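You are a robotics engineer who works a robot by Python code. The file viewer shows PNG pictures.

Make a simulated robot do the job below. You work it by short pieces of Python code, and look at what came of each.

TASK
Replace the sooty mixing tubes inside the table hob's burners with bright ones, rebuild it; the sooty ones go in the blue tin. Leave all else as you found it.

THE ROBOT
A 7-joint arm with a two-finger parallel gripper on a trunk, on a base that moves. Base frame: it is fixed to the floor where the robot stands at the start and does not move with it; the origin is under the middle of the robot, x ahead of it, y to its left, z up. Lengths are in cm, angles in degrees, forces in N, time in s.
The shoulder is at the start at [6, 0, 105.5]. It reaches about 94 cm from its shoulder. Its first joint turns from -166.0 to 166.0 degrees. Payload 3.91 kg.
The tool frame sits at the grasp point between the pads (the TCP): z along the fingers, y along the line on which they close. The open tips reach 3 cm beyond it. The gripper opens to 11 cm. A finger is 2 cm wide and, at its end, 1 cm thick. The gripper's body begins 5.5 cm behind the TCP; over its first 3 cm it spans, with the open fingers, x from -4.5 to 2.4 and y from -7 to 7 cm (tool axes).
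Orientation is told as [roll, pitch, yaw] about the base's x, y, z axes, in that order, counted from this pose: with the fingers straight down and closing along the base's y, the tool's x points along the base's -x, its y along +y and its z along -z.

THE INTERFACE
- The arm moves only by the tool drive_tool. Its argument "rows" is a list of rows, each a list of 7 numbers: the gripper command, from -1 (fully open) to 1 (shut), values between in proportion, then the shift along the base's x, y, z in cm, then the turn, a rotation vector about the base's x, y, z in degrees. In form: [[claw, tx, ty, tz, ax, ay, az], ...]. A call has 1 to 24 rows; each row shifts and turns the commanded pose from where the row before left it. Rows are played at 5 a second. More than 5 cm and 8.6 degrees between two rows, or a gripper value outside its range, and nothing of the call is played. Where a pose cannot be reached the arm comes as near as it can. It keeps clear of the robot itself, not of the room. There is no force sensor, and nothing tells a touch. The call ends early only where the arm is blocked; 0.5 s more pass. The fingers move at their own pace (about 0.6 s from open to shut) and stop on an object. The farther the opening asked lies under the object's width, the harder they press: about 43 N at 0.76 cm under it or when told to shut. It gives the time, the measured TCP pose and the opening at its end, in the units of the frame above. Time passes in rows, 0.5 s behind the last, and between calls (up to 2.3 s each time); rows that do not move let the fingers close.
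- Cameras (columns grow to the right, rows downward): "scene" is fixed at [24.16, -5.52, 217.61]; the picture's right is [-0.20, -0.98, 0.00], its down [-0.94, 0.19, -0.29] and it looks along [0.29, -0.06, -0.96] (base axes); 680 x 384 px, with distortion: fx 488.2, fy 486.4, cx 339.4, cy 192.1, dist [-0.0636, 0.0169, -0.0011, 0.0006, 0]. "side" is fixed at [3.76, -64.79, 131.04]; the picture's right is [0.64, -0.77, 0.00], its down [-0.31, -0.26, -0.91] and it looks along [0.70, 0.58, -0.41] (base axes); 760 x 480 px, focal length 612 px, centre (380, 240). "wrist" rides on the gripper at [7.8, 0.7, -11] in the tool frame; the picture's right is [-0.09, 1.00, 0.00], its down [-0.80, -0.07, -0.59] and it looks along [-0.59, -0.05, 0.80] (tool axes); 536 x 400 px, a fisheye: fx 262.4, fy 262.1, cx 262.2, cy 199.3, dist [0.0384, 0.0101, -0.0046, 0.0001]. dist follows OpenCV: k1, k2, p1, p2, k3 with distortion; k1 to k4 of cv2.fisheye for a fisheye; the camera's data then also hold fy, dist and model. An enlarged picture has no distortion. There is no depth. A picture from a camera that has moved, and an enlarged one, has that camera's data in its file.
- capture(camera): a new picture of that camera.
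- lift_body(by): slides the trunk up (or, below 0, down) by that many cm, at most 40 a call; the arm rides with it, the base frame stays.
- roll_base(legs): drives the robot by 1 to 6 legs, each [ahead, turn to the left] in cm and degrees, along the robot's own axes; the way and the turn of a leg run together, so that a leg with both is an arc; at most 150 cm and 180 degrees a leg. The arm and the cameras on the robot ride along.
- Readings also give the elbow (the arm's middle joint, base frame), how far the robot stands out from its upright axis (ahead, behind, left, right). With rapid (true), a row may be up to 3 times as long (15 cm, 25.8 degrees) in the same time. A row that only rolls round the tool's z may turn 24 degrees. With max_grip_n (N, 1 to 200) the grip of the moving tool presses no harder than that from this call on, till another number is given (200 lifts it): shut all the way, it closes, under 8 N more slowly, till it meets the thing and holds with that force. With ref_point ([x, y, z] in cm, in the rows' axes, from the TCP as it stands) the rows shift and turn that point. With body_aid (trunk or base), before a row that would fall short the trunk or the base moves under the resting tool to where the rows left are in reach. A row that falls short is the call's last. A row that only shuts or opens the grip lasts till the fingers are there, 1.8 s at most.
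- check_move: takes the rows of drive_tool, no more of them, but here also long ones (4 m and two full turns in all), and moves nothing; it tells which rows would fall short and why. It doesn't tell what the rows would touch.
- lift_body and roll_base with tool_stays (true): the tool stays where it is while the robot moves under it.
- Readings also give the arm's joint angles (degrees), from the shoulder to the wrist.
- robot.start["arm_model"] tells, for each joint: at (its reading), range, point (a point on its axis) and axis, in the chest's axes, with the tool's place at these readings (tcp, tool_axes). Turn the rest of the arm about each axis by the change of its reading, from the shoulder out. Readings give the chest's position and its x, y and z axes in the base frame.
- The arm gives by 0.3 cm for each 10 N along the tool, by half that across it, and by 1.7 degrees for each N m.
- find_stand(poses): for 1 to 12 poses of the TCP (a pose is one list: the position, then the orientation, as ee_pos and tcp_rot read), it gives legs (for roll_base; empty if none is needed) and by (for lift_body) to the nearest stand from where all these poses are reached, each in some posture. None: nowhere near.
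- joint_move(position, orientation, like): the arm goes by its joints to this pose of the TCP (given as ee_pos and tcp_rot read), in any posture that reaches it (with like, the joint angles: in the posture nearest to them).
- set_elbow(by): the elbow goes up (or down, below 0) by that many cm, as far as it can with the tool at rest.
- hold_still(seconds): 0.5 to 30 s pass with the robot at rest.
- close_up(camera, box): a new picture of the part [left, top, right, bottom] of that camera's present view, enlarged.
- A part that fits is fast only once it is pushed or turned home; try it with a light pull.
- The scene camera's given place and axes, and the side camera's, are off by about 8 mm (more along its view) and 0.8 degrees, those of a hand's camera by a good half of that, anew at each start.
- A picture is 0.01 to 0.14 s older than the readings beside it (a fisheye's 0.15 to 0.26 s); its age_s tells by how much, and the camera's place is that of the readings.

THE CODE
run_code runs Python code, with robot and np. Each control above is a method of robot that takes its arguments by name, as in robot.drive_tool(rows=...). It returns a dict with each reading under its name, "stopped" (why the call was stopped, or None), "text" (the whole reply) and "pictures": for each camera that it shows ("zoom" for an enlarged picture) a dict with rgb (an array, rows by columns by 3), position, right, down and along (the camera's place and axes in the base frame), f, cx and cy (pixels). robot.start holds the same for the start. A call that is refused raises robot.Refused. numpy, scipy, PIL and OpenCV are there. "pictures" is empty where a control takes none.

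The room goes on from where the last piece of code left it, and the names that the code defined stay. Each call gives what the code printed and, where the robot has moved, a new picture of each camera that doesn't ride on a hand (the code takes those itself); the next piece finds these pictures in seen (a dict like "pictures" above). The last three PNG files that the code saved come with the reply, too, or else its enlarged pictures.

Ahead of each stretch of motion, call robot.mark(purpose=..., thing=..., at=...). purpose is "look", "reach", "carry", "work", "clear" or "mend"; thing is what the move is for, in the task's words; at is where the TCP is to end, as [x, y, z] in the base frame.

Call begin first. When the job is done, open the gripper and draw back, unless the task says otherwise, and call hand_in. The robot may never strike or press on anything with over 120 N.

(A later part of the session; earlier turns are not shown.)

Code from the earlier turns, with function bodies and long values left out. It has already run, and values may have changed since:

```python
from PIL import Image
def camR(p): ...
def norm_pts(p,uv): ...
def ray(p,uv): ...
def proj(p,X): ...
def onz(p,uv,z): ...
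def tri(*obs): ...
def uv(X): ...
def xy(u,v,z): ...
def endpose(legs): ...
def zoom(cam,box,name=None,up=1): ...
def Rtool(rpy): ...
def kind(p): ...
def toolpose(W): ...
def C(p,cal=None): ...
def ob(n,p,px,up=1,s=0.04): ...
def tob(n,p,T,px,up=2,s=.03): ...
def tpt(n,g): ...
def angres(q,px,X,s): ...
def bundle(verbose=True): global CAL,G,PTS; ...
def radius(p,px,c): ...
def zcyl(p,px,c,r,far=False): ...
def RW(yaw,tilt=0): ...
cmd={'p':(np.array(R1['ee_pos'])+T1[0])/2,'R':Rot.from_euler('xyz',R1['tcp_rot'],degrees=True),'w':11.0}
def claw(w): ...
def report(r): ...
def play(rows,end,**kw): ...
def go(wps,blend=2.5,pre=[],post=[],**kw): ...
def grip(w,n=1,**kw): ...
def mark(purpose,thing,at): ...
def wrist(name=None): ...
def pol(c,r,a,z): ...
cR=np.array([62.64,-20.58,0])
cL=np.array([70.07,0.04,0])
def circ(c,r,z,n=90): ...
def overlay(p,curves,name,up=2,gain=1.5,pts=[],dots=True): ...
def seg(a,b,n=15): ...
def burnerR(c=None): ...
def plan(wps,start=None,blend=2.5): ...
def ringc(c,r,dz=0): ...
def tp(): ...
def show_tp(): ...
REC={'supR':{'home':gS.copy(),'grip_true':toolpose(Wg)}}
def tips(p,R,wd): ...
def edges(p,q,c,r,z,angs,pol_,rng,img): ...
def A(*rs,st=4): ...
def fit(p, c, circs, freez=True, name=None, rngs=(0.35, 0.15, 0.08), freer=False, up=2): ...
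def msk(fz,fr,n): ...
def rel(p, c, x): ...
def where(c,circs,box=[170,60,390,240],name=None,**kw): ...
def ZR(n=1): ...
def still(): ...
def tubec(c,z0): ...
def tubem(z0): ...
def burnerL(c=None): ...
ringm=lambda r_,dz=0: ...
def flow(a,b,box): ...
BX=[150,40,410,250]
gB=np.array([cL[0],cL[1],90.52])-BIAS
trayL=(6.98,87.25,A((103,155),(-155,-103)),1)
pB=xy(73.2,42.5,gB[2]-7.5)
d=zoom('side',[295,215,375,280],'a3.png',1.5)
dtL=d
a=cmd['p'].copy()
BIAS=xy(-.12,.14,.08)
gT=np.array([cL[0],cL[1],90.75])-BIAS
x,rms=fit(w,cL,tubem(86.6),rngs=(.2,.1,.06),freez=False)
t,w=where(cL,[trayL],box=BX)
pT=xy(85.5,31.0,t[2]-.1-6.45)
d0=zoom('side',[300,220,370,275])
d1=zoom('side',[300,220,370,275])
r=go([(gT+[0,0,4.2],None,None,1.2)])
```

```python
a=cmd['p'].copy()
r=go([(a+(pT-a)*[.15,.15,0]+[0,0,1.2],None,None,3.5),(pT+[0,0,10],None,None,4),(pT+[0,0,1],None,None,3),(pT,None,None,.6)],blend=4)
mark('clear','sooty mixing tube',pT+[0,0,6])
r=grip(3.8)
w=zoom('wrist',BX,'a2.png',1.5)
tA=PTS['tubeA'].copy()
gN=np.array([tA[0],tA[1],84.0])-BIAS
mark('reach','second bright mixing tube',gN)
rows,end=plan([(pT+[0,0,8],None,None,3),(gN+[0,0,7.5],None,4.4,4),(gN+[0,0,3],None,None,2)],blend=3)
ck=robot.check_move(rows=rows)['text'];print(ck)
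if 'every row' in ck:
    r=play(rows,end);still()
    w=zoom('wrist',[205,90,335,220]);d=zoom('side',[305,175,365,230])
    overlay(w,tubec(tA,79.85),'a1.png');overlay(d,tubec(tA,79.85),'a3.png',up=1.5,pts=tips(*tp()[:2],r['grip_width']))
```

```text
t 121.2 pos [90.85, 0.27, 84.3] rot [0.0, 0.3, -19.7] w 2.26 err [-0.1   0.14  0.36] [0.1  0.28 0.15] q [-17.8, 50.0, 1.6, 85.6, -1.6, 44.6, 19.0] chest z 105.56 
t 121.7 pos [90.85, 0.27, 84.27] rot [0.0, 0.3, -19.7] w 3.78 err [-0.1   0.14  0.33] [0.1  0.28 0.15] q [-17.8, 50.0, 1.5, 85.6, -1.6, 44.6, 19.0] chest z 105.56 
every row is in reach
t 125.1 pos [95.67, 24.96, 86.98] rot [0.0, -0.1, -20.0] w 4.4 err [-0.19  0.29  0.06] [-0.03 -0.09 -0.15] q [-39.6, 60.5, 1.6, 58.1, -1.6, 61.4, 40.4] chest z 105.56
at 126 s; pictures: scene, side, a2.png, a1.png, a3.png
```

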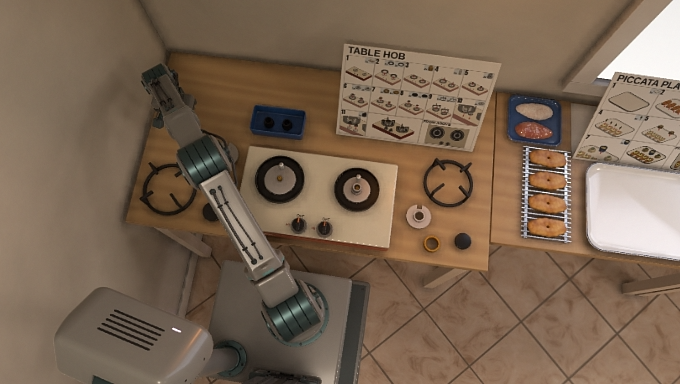

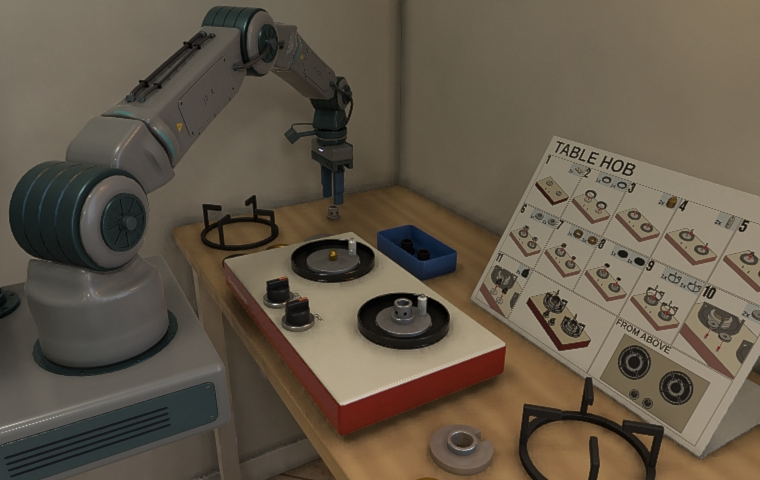

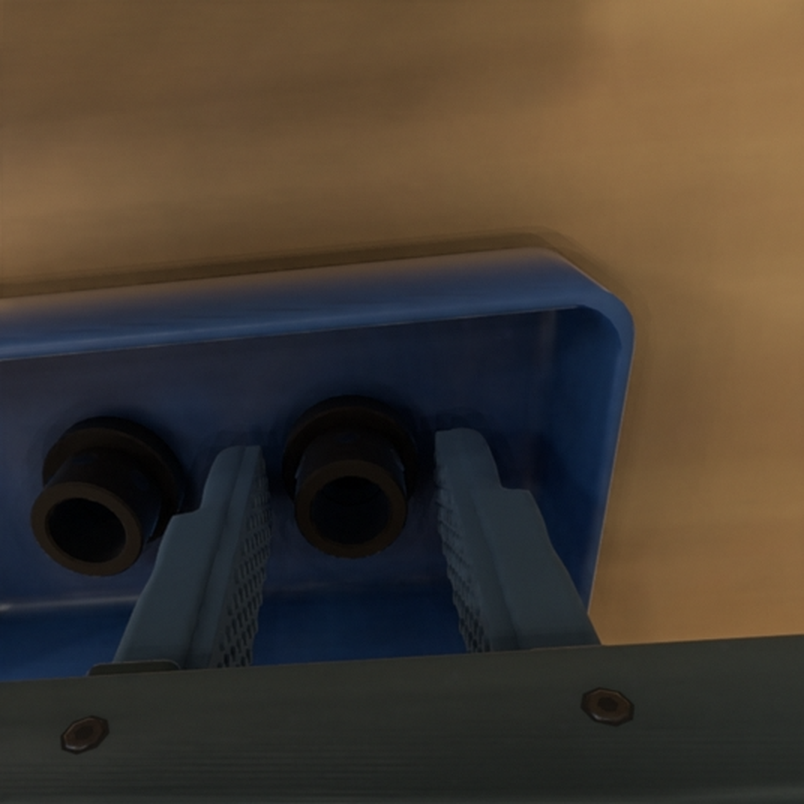

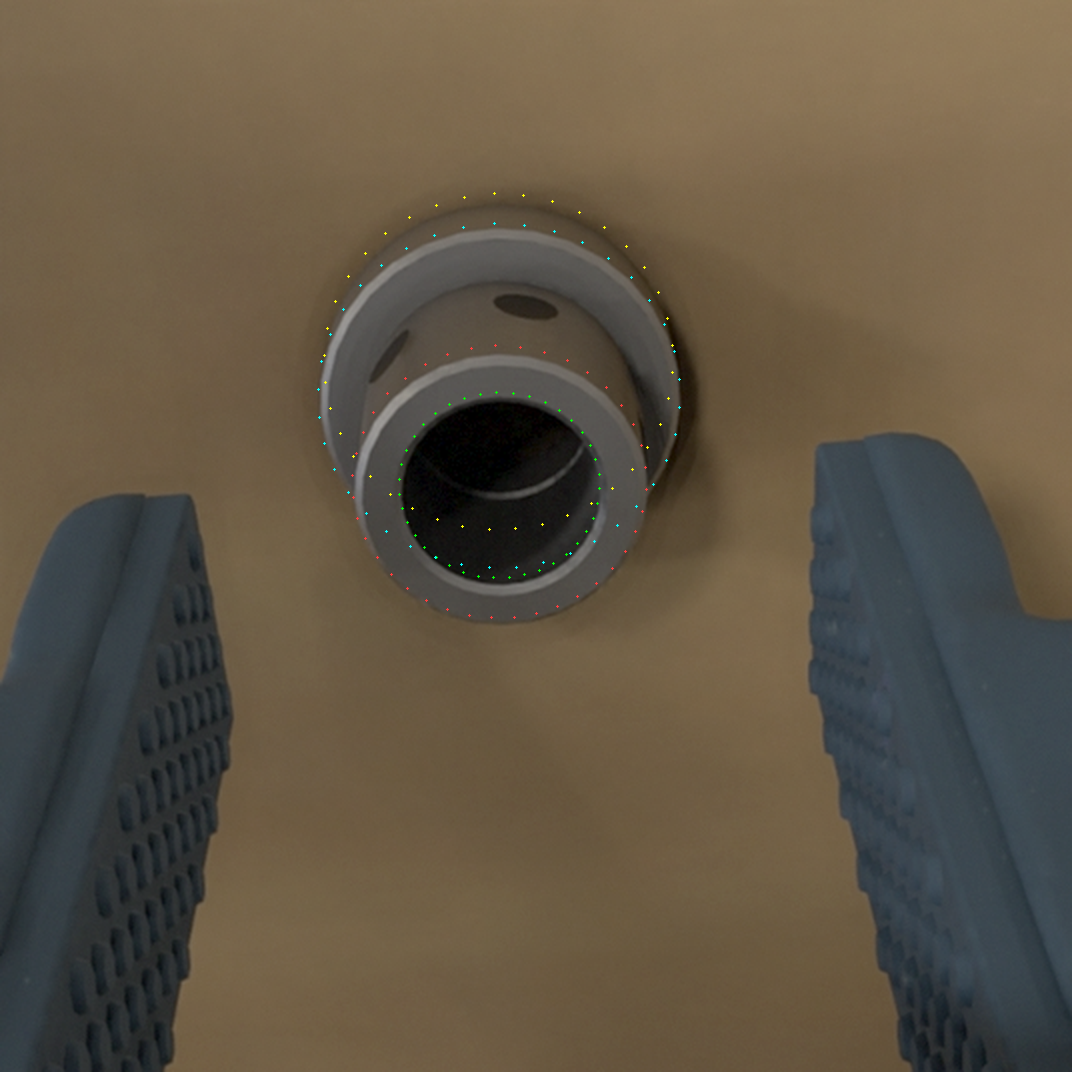

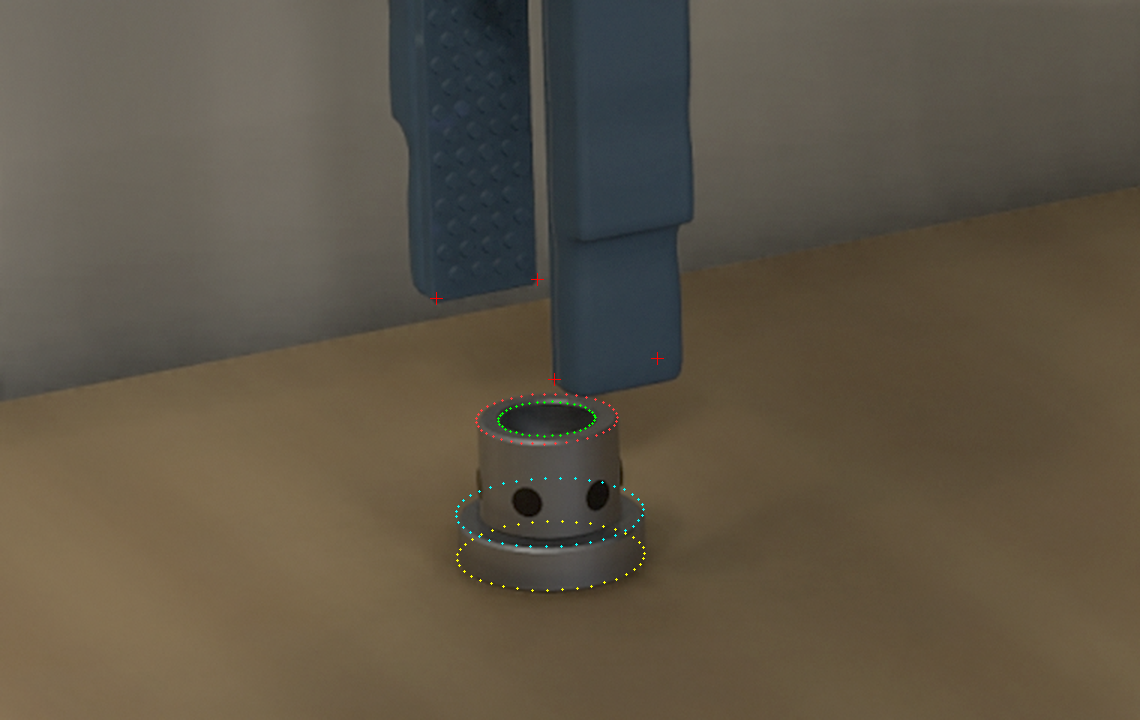

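```python
tm=[(1.2,79.85+2.43,A((-180,176)),0)]
x,rms=fit(w,tA,tm,rngs=(.15,.08,.05),freez=False);off=(tA+x[:3]-toolpose(w)[0])*[1,1,0];print('tube rel tool',uv(off),toolpose(w)[0][2])
gN=gN+off
r=go([(gN,None,None,1.5)])
r=grip(0,max_grip_n=25)
wN=zoom('wrist',[205,105,335,235])
tpN=toolpose(wN)[0]
tm=[(1.2,tpN[2]-4.15+2.43,A((-70,70),(110,250)),0)]
x,rms=fit(wN,tpN,tm,rngs=(.25,.1,.05),freez=False,name='a1.png');print(x,rms,uv(x[:3]))
inN=x[:3]*[1,1,0]
hN=np.array([cL[0],cL[1],gN[2]+6.75])-inN-BIAS*[1,1,0]
mark('carry','bright mixing tube to the left burner',hN)
r=go([(gN+[0,0,11],None,None,3.5),(hN+[0,0,6],None,None,4),(hN+[0,0,2.2],None,None,2)],blend=4)
still()
t,w=where(cL,[trayL],box=BX,name='a2.png');print('tube - jet',uv(t+inN-cL))
d=zoom('side',[295,215,375,280])
overlay(d,tubec(cL,86.6+2.2),'a3.png',up=1.5)
```

```text
tube rel tool [ 0.039 -0.068 -0.   ] 86.9430905357461
t 126.7 pos [95.86, 24.64, 84.07] rot [0.0, 0.0, -20.0] w 4.4 err [-0.02  0.05  0.15] [ 0.    0.   -0.15] q [-39.4, 62.8, 1.6, 58.3, -1.6, 58.8, 40.2] chest z 105.56 
t 128.0 pos [95.92, 24.7, 84.16] rot [0.0, 0.0, -20.0] w 2.29 err [0.04 0.11 0.24] [ 0.    0.   -0.15] q [-39.5, 62.9, 1.5, 58.1, -1.6, 59.0, 40.2] chest z 105.56 
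[-0.11   0.043  0.     0.   ] 0.0029176844526172083 [-0.118  0.003  0.   ]
t 131.7 pos [70.04, -0.06, 92.88] rot [0.0, 0.0, -20.0] w 2.29 err [-0.21  0.12  0.01] [ 0.    0.   -0.15] q [-18.0, 18.0, -0.8, 128.4, 0.4, 33.6, 16.1] chest z 105.56 
   true [70.09 -0.02 92.86] true-cmd uvz [-0.2   0.09 -0.01] rms 0.004
tube - jet [-0.082 -0.046 92.863]
at 132 s; pictures: scene, side, a1.png, a2.png, a3.png
```

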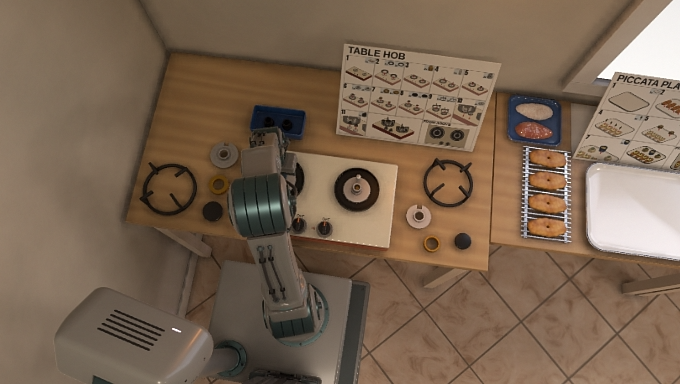

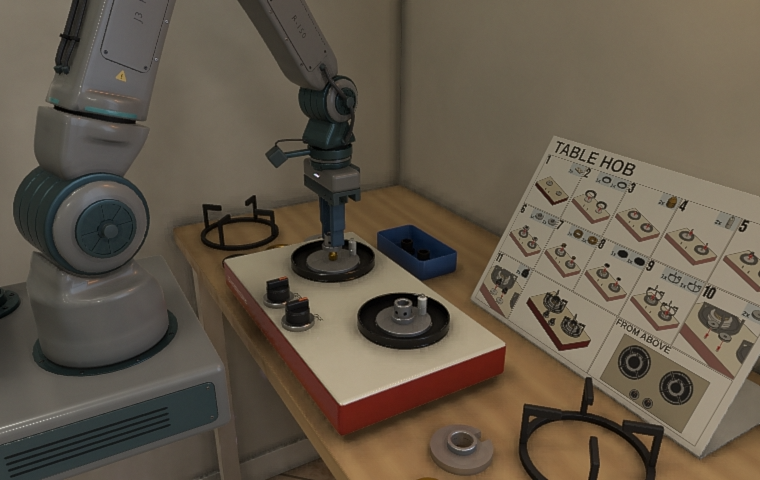

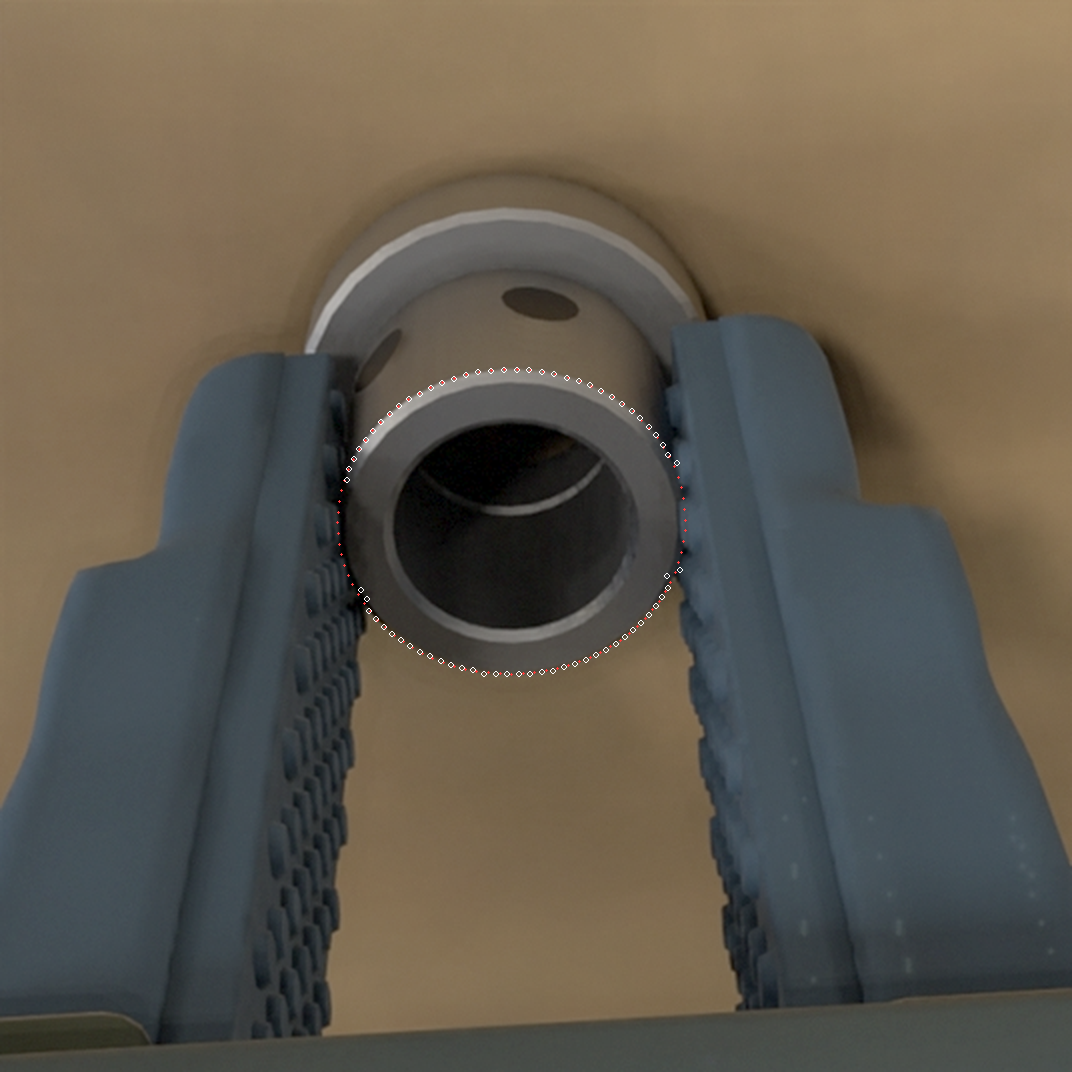

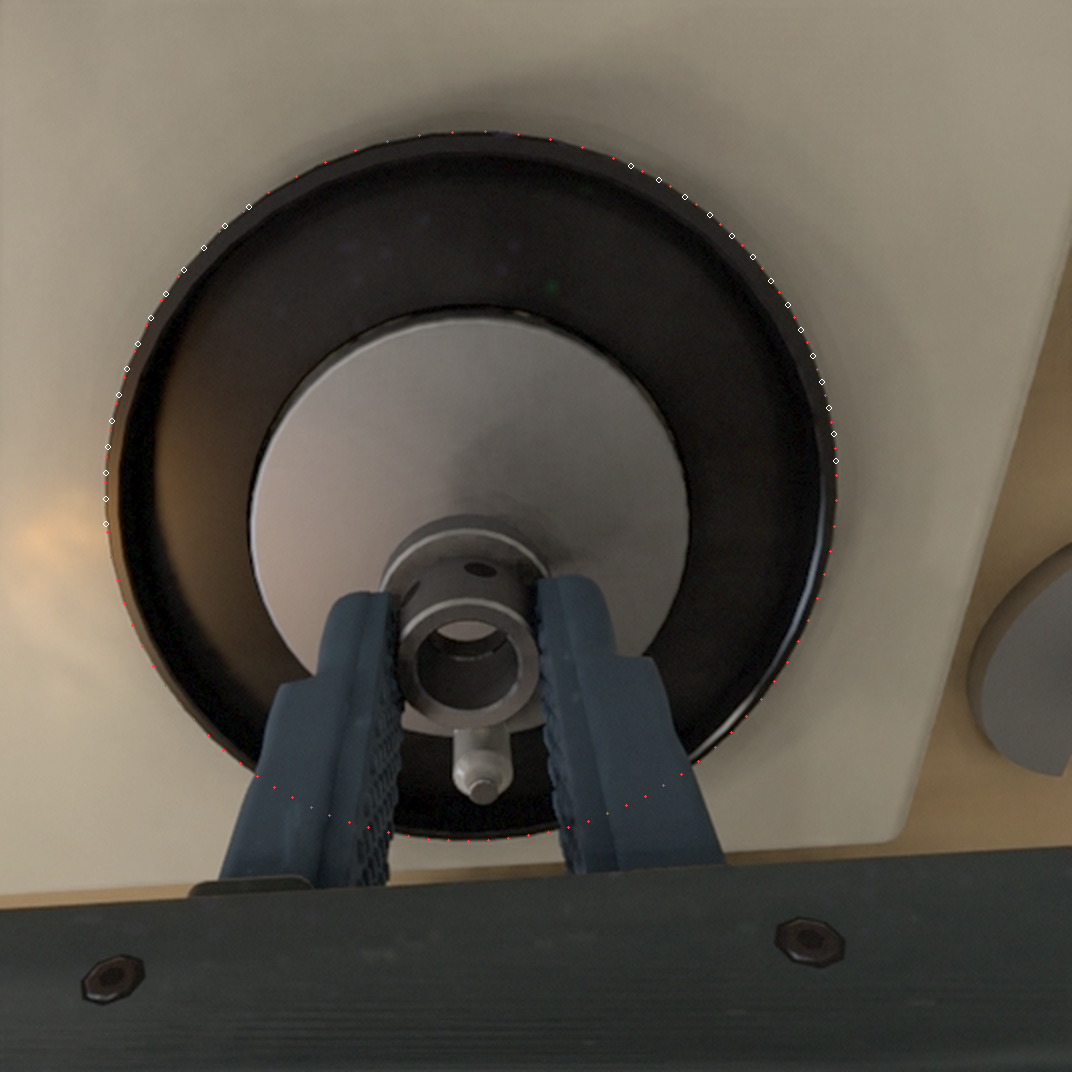

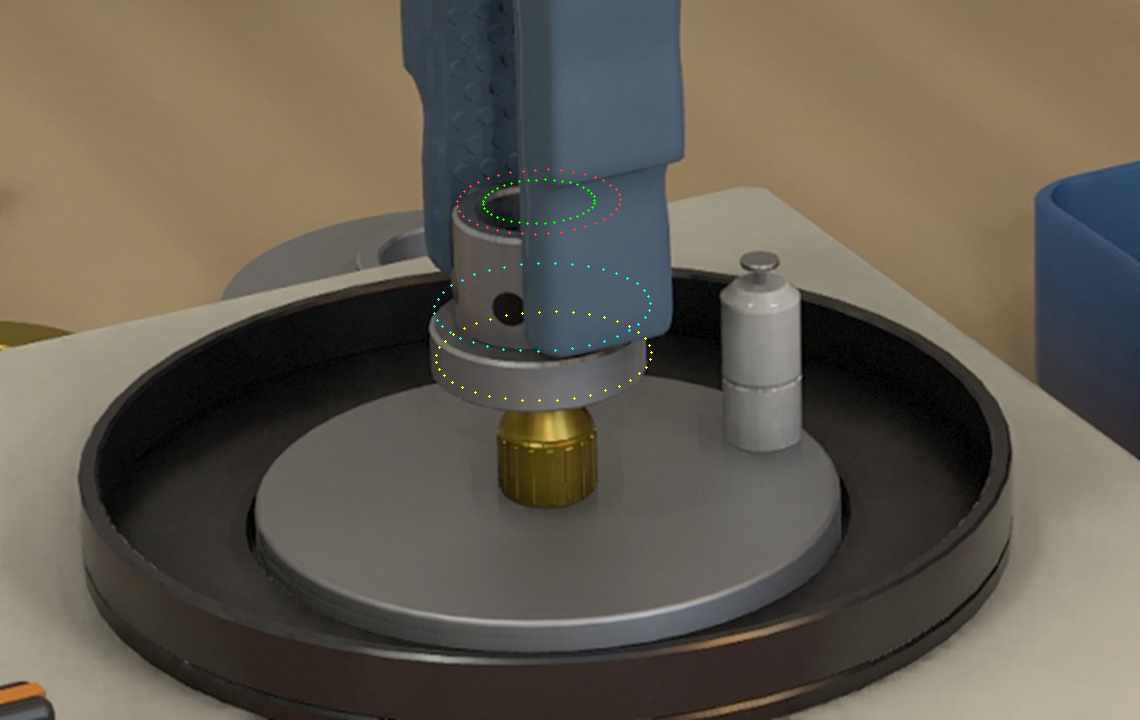

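```python
a=cmd['p'].copy();b=a+xy(.09,.02,0)
r=go([(b+[0,0,-.5],None,None,.7),(b+[0,0,-1.9],None,None,.6),(b+[0,0,-2.3],None,None,.25)])
d=zoom('side',[295,215,375,280])
overlay(d,tubec(cL,86.6),'a3.png',up=1.5)
t,w=where(cL,[trayL],box=BX,name='a2.png');print('tube - jet',uv(t+inN-cL))
```

```text
t 133.3 pos [70.15, 0.01, 91.09] rot [0.1, -0.1, -19.9] w 2.29 err [-0.19  0.2   0.52] [ 0.06 -0.13 -0.05] q [-18.0, 20.9, -0.6, 128.8, 0.6, 30.3, 16.1] chest z 105.57 
   true [70.25  0.08 90.85] true-cmd uvz [-0.17  0.22  0.28] rms 0.005
tube - jet [ 0.041  0.104 90.846]
at 133 s; pictures: scene, side, a3.png, a2.png
```

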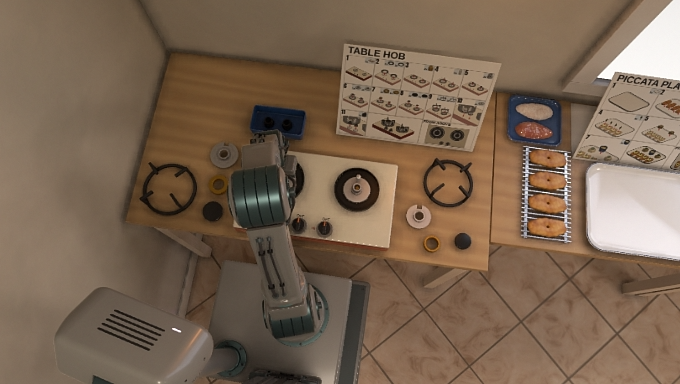

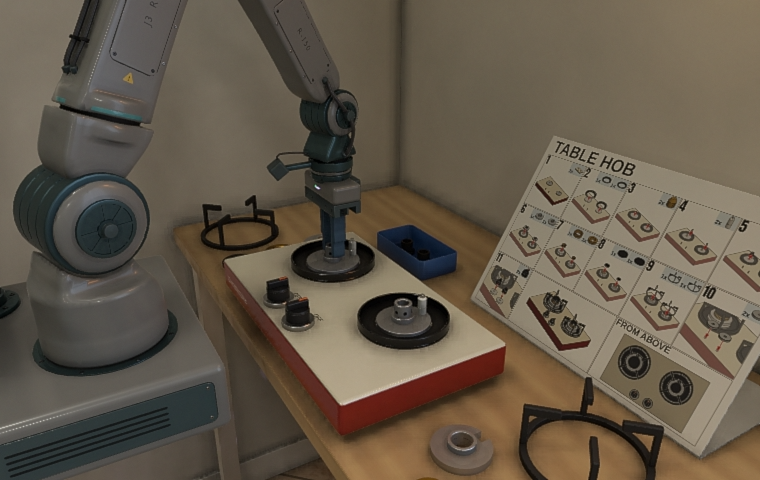

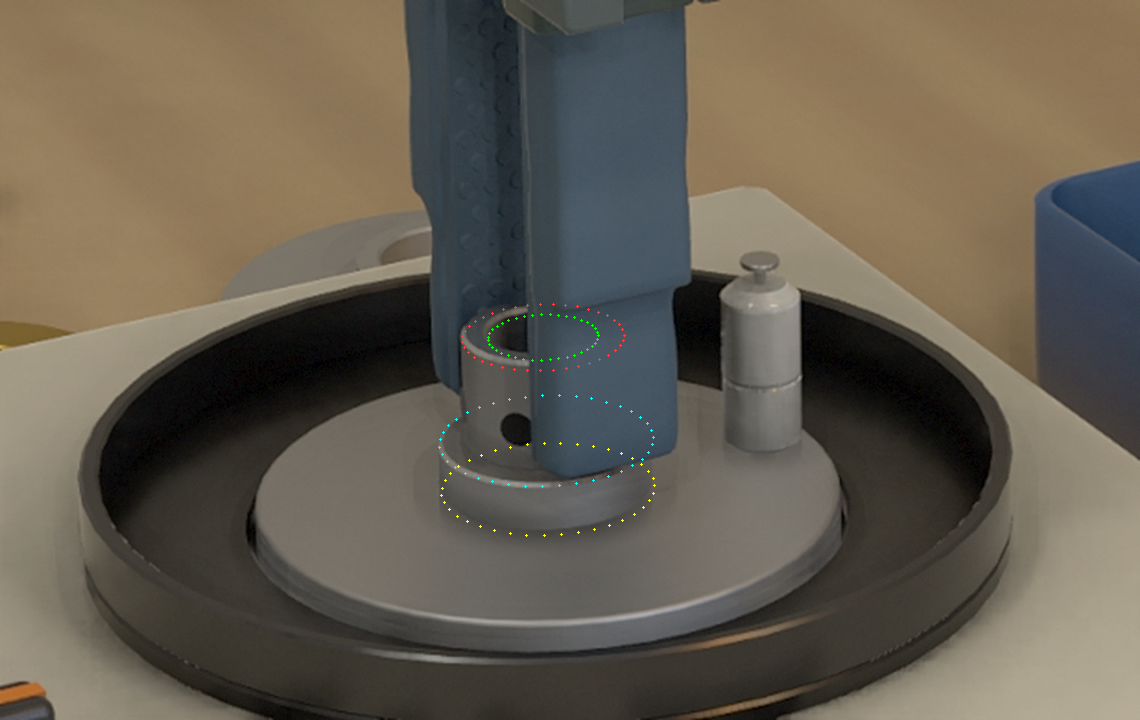

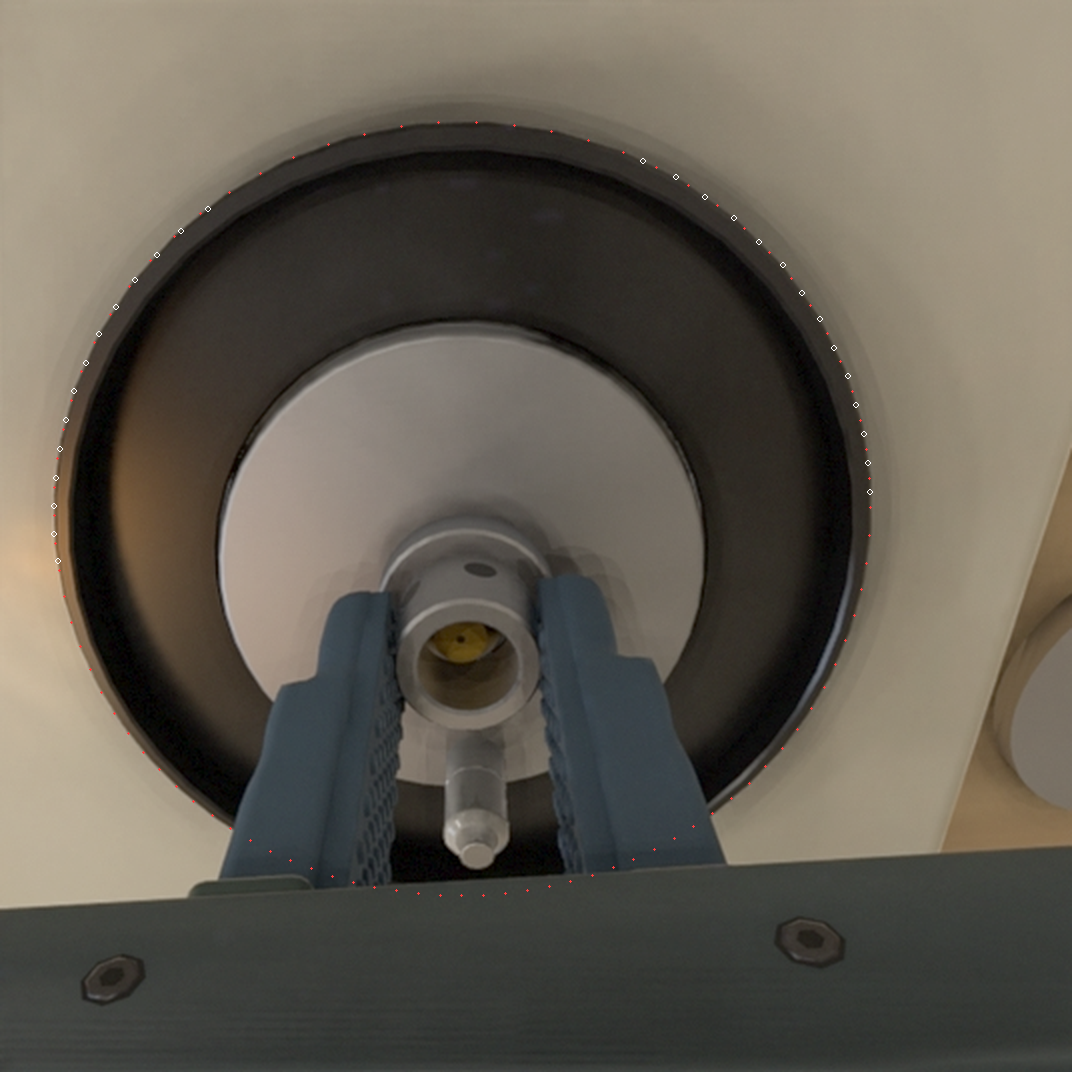

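```python
def chroma(p):
    q=dict(p);f=p['rgb'].astype(float)+4;c=(f[...,2]/f[...,0]);g=np.clip(c,0,1.3)/1.3*255
    q['rgb']=np.repeat(g[...,None],3,2);return q
# part models: circles with z relative to the part's home height; tcp height at the home grip
PM={'baseL':([(4.2,88.42,A((-60,-20),(20,65),(105,255)),0),(1.7,89.13,A((-120,120)),0)],True),
    'baseR':([(3.6,88.42,A((-60,-22),(22,65),(105,255)),0),(1.7,89.13,A((-120,120)),0)],True),
    'crownL':([(2.9,89.85,A((-70,70)),0),(2.9,88.45,A((125,235)),0)],True),
    'crownR':([(2.3,89.85,A((-70,70)),0),(2.3,88.45,A((125,235)),0)],True),
    'capL':([(3.0,90.62,A((-70,70)),0),(3.0,89.97,A((125,235)),0)],False),
    'capR':([(2.4,90.62,A((-70,70)),0),(2.4,89.97,A((125,235)),0)],False)}
def inhand(p,key,name=None,guess=np.zeros(3),ch=None,freez=True,rngs=(.3,.15,.07)):
    # returns the part's axis and height against where they were at the first grip (hob axes)
    circs,c_=PM[key];ch=c_ if ch is None else ch
    tp_=toolpose(p)[0];dz=tp_[2]-REC[key]['true'][2]+guess[2]
    c=tp_+guess
    x,rms=fit(chroma(p) if ch else p,c,[(r_,z+dz,a,po) for r_,z,a,po in circs],rngs=rngs,freez=freez)
    if name: overlay(p,[circ(c+x[:3],r_,z+dz+x[2]) for r_,z,a,po in circs],name)
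    return uv(guess+x[:3]),round(rms,3)
for k in PM:
    print(k,'home',*inhand(REC[k]['pic'],k,ch=(k[:2]=='cr')),'lay',*inhand(REC[k]['laypic'],k,name='t_%s.png'%k),'lay grey',*inhand(REC[k]['laypic'],k,ch=False),'tool-axis',uv(REC[k]['true']-(cL if k[-1]=='L' else cR))[:2])
ims=[Image.open('t_%s.png'%k).crop((150,380,790,900)) for k in PM]
M_=Image.new('RGB',(1280,1560))
for i,im in enumerate(ims): M_.paste(im,(i%2*640,i//2*520))
M_.save('a1.png')
```

```text
baseL home [0.048 0.004 0.101] 0.012 lay [ 0.04  -0.011 -0.094] 0.007 lay grey [ 0.048 -0.01  -0.108] 0.013 tool-axis [-0.058  0.024]
baseR home [-0.014  0.005  0.045] 0.008 lay [-0.006  0.004 -0.092] 0.007 lay grey [-0.002 -0.001 -0.096] 0.007 tool-axis [0.008 0.079]
crownL home [-0.042  0.027  0.084] 0.007 lay [-0.07   0.004  0.049] 0.007 lay grey [-0.061  0.012 -0.029] 0.007 tool-axis [ 0.019 -0.012]
crownR home [-0.039  0.009  0.138] 0.006 lay [-0.056  0.009  0.351] 0.003 lay grey [-0.026  0.012  0.245] 0.007 tool-axis [ 0.039 -0.083]
capL home [ 0.212  0.007 -0.188] 0.009 lay [ 0.258 -0.02  -0.557] 0.013 lay grey [ 0.258 -0.02  -0.557] 0.013 tool-axis [-0.024 -0.015]
capR home [-0.086  0.018  0.12 ] 0.007 lay [-0.069 -0.002  0.032] 0.005 lay grey [-0.069 -0.002  0.032] 0.005 tool-axis [ 0.082 -0.105]
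at 133 s; pictures: t_capL.png, t_capR.png, a1.png
```

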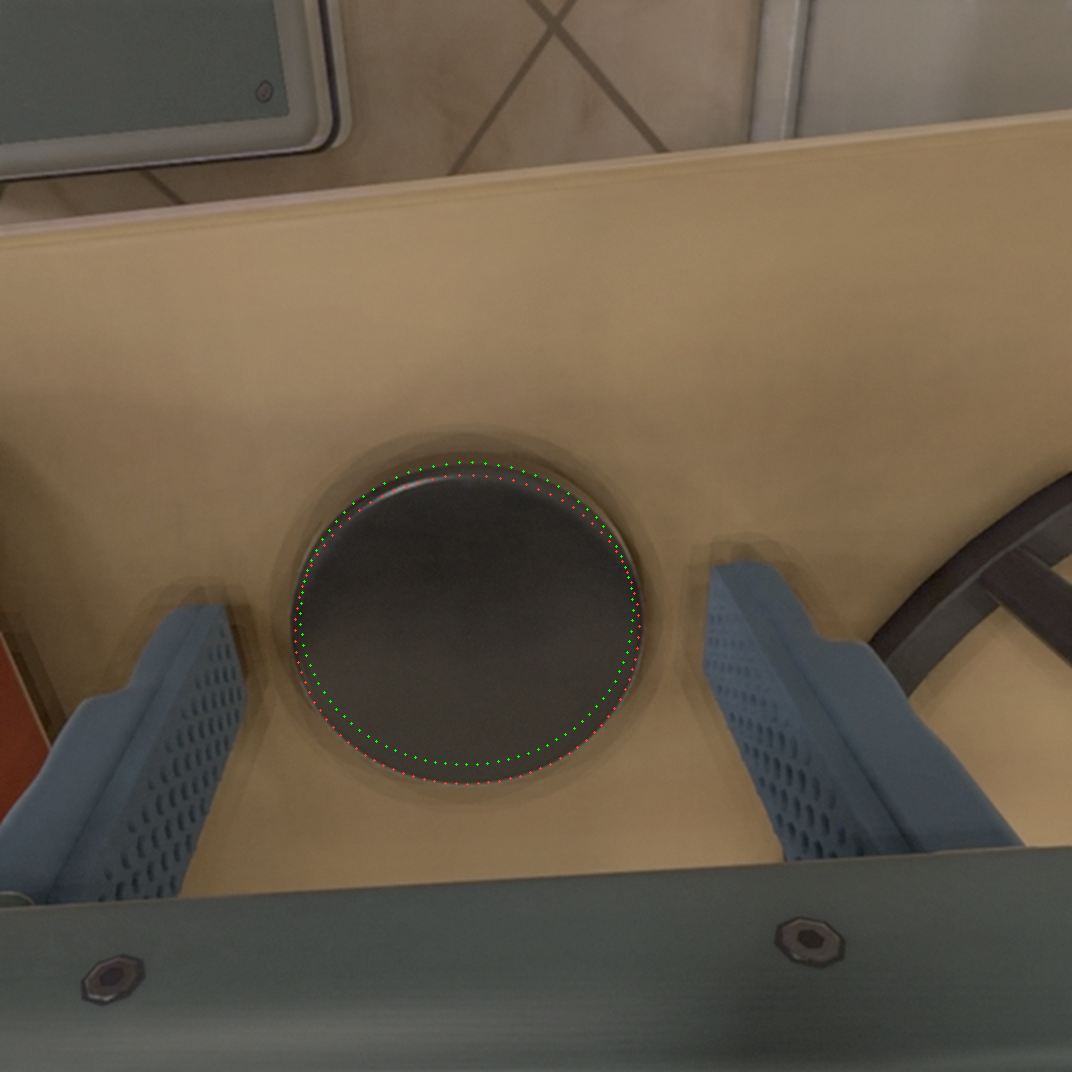

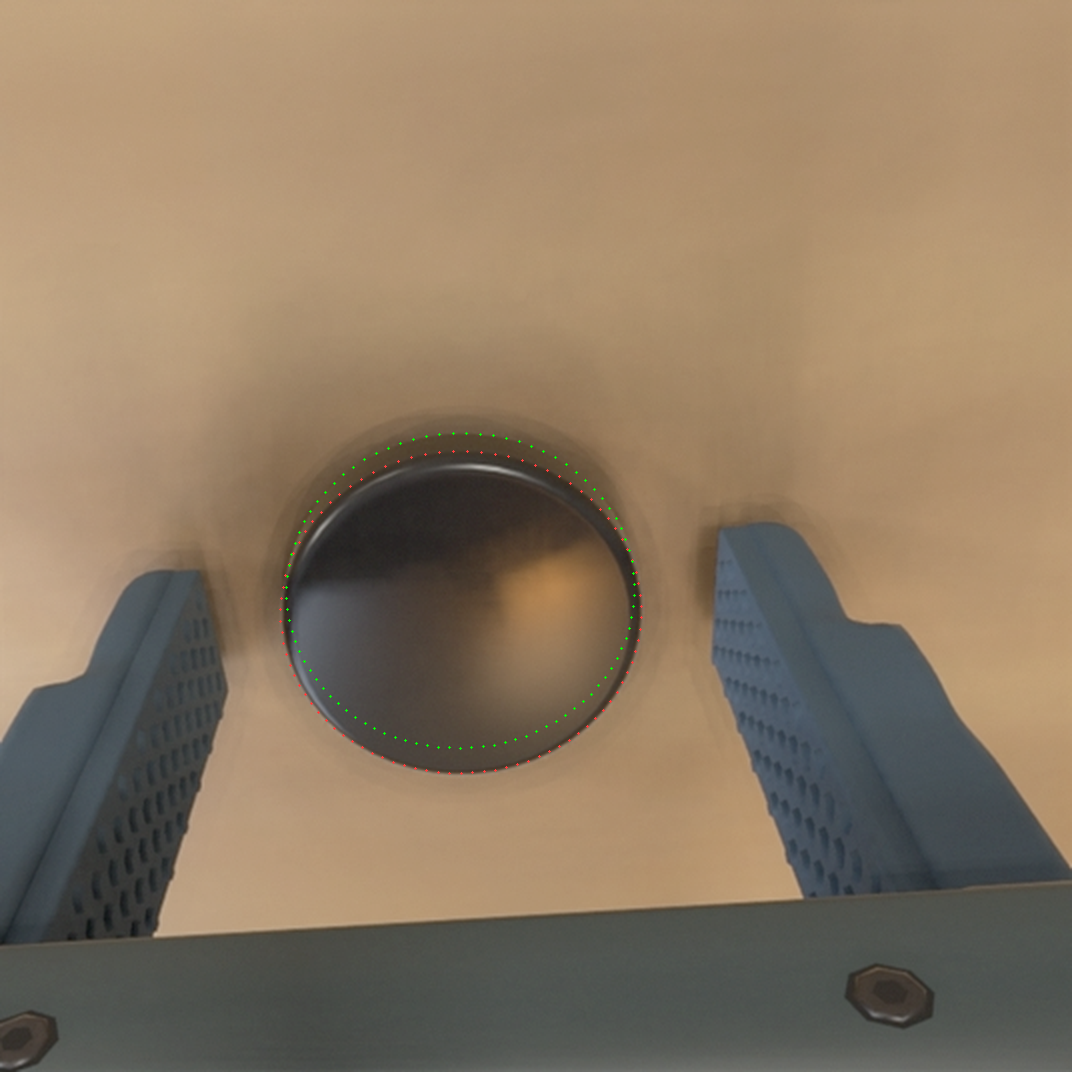

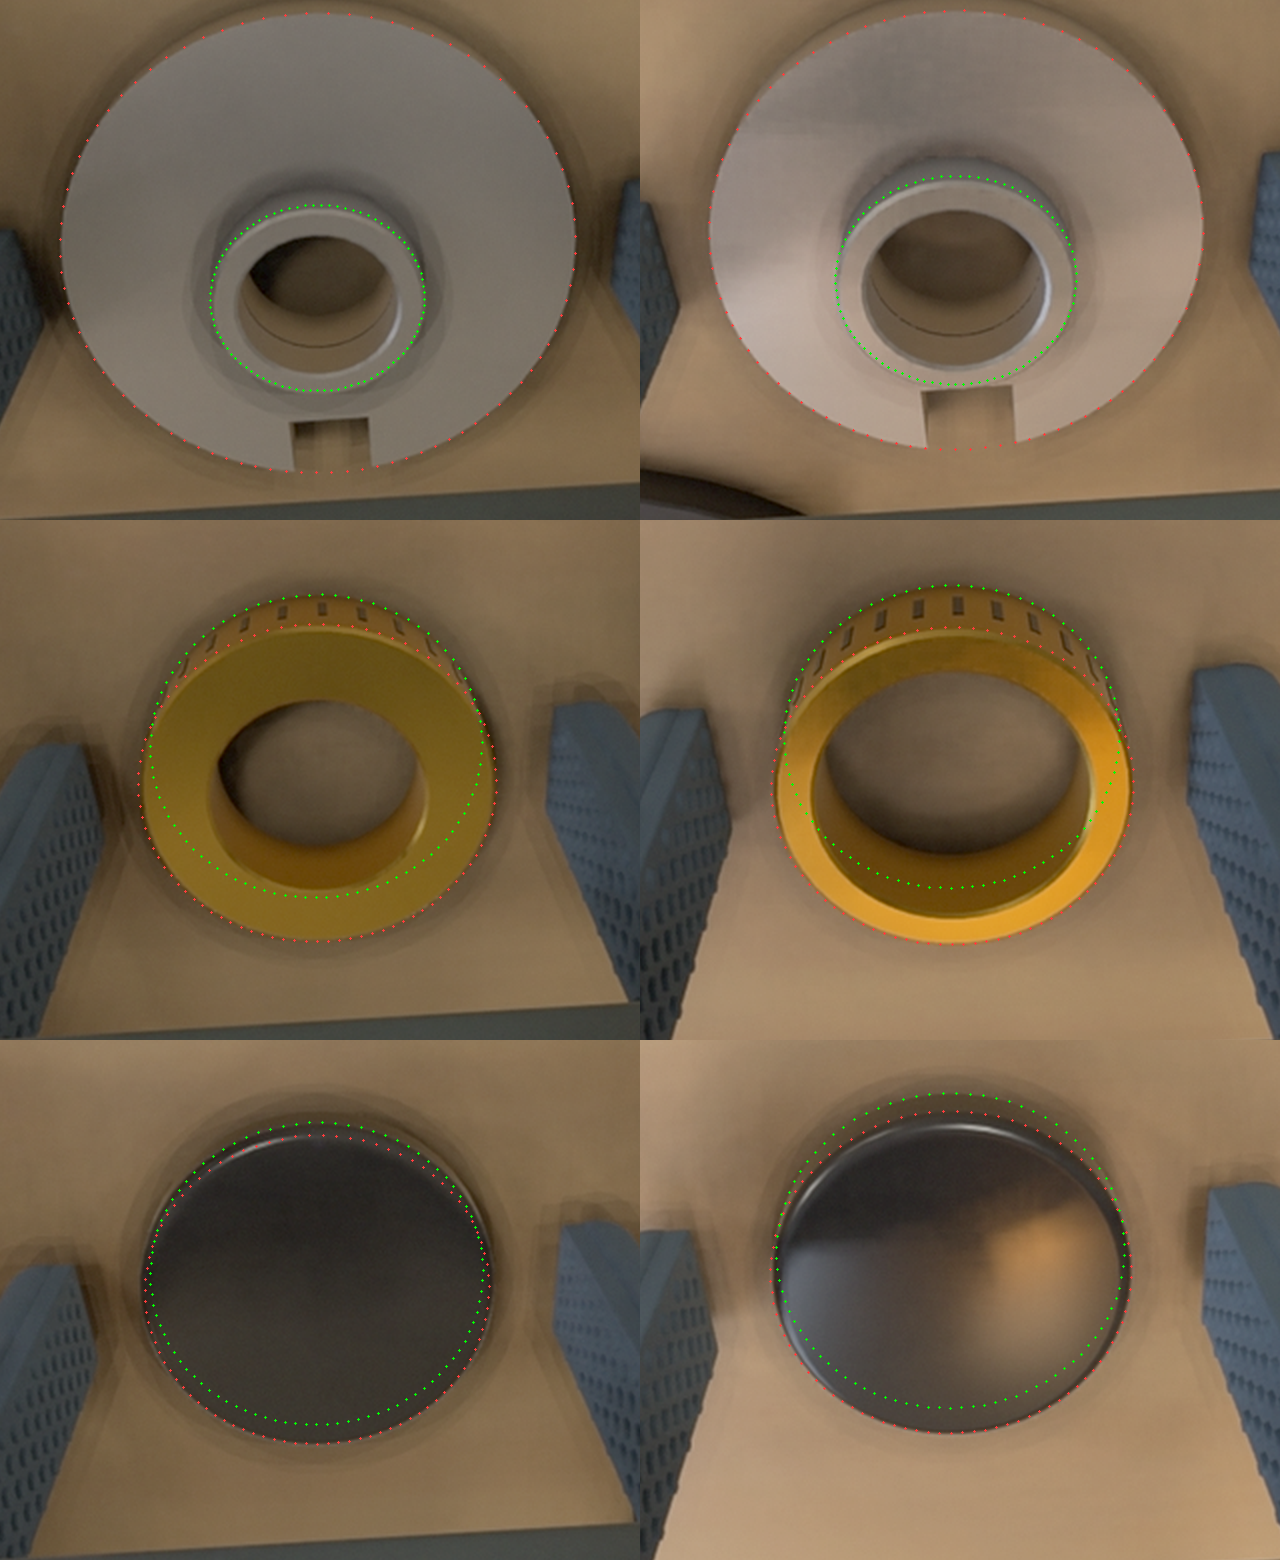

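```python
PM['capL']=([(3.0,90.6,A((-100,100)),1)],False);PM['capR']=([(2.4,90.6,A((-100,100)),1)],False)
mark('clear','bright mixing tube in the left burner',cmd['p']+[0,0,5])
r=grip(4.2)
pB=REC['baseL']['lay']
mark('reach','left burner base',pB)
a=cmd['p'].copy()
r=go([(a+[0,0,5],None,4.2,3),(pB+[0,0,11],None,10,4),(pB+[0,0,1.5],None,None,3),(pB+[0,0,.1],None,None,1)],blend=3)
still()
w=zoom('wrist',BX);print(inhand(w,'baseL',name='a1.png'))
d=zoom('side',[295,215,375,280]);overlay(d,tubec(cL,86.6),'a2.png',up=1.5)
Image.fromarray(np.vstack([dtL['rgb'],d['rgb']])).save('a3.png')
```

```text
t 133.9 pos [70.25, -0.01, 90.82] rot [0.3, -0.1, -19.7] w 4.19 err [-0.09  0.18  0.25] [ 0.25 -0.2   0.15] q [-17.8, 21.0, -0.5, 128.8, 0.7, 30.0, 15.9] chest z 105.56 
t 136.9 pos [83.26, 15.33, 83.4] rot [0.4, 0.2, -19.9] w 10.0 err [-0.02  0.21  0.36] [ 0.44  0.05 -0.05] q [-33.7, 44.2, 1.8, 100.2, -1.5, 35.5, 35.4] chest z 105.56 
(array([ 0.036,  0.079, -0.389]), np.float64(0.006))
at 137 s; pictures: scene, side, a1.png, a2.png, a3.png
```

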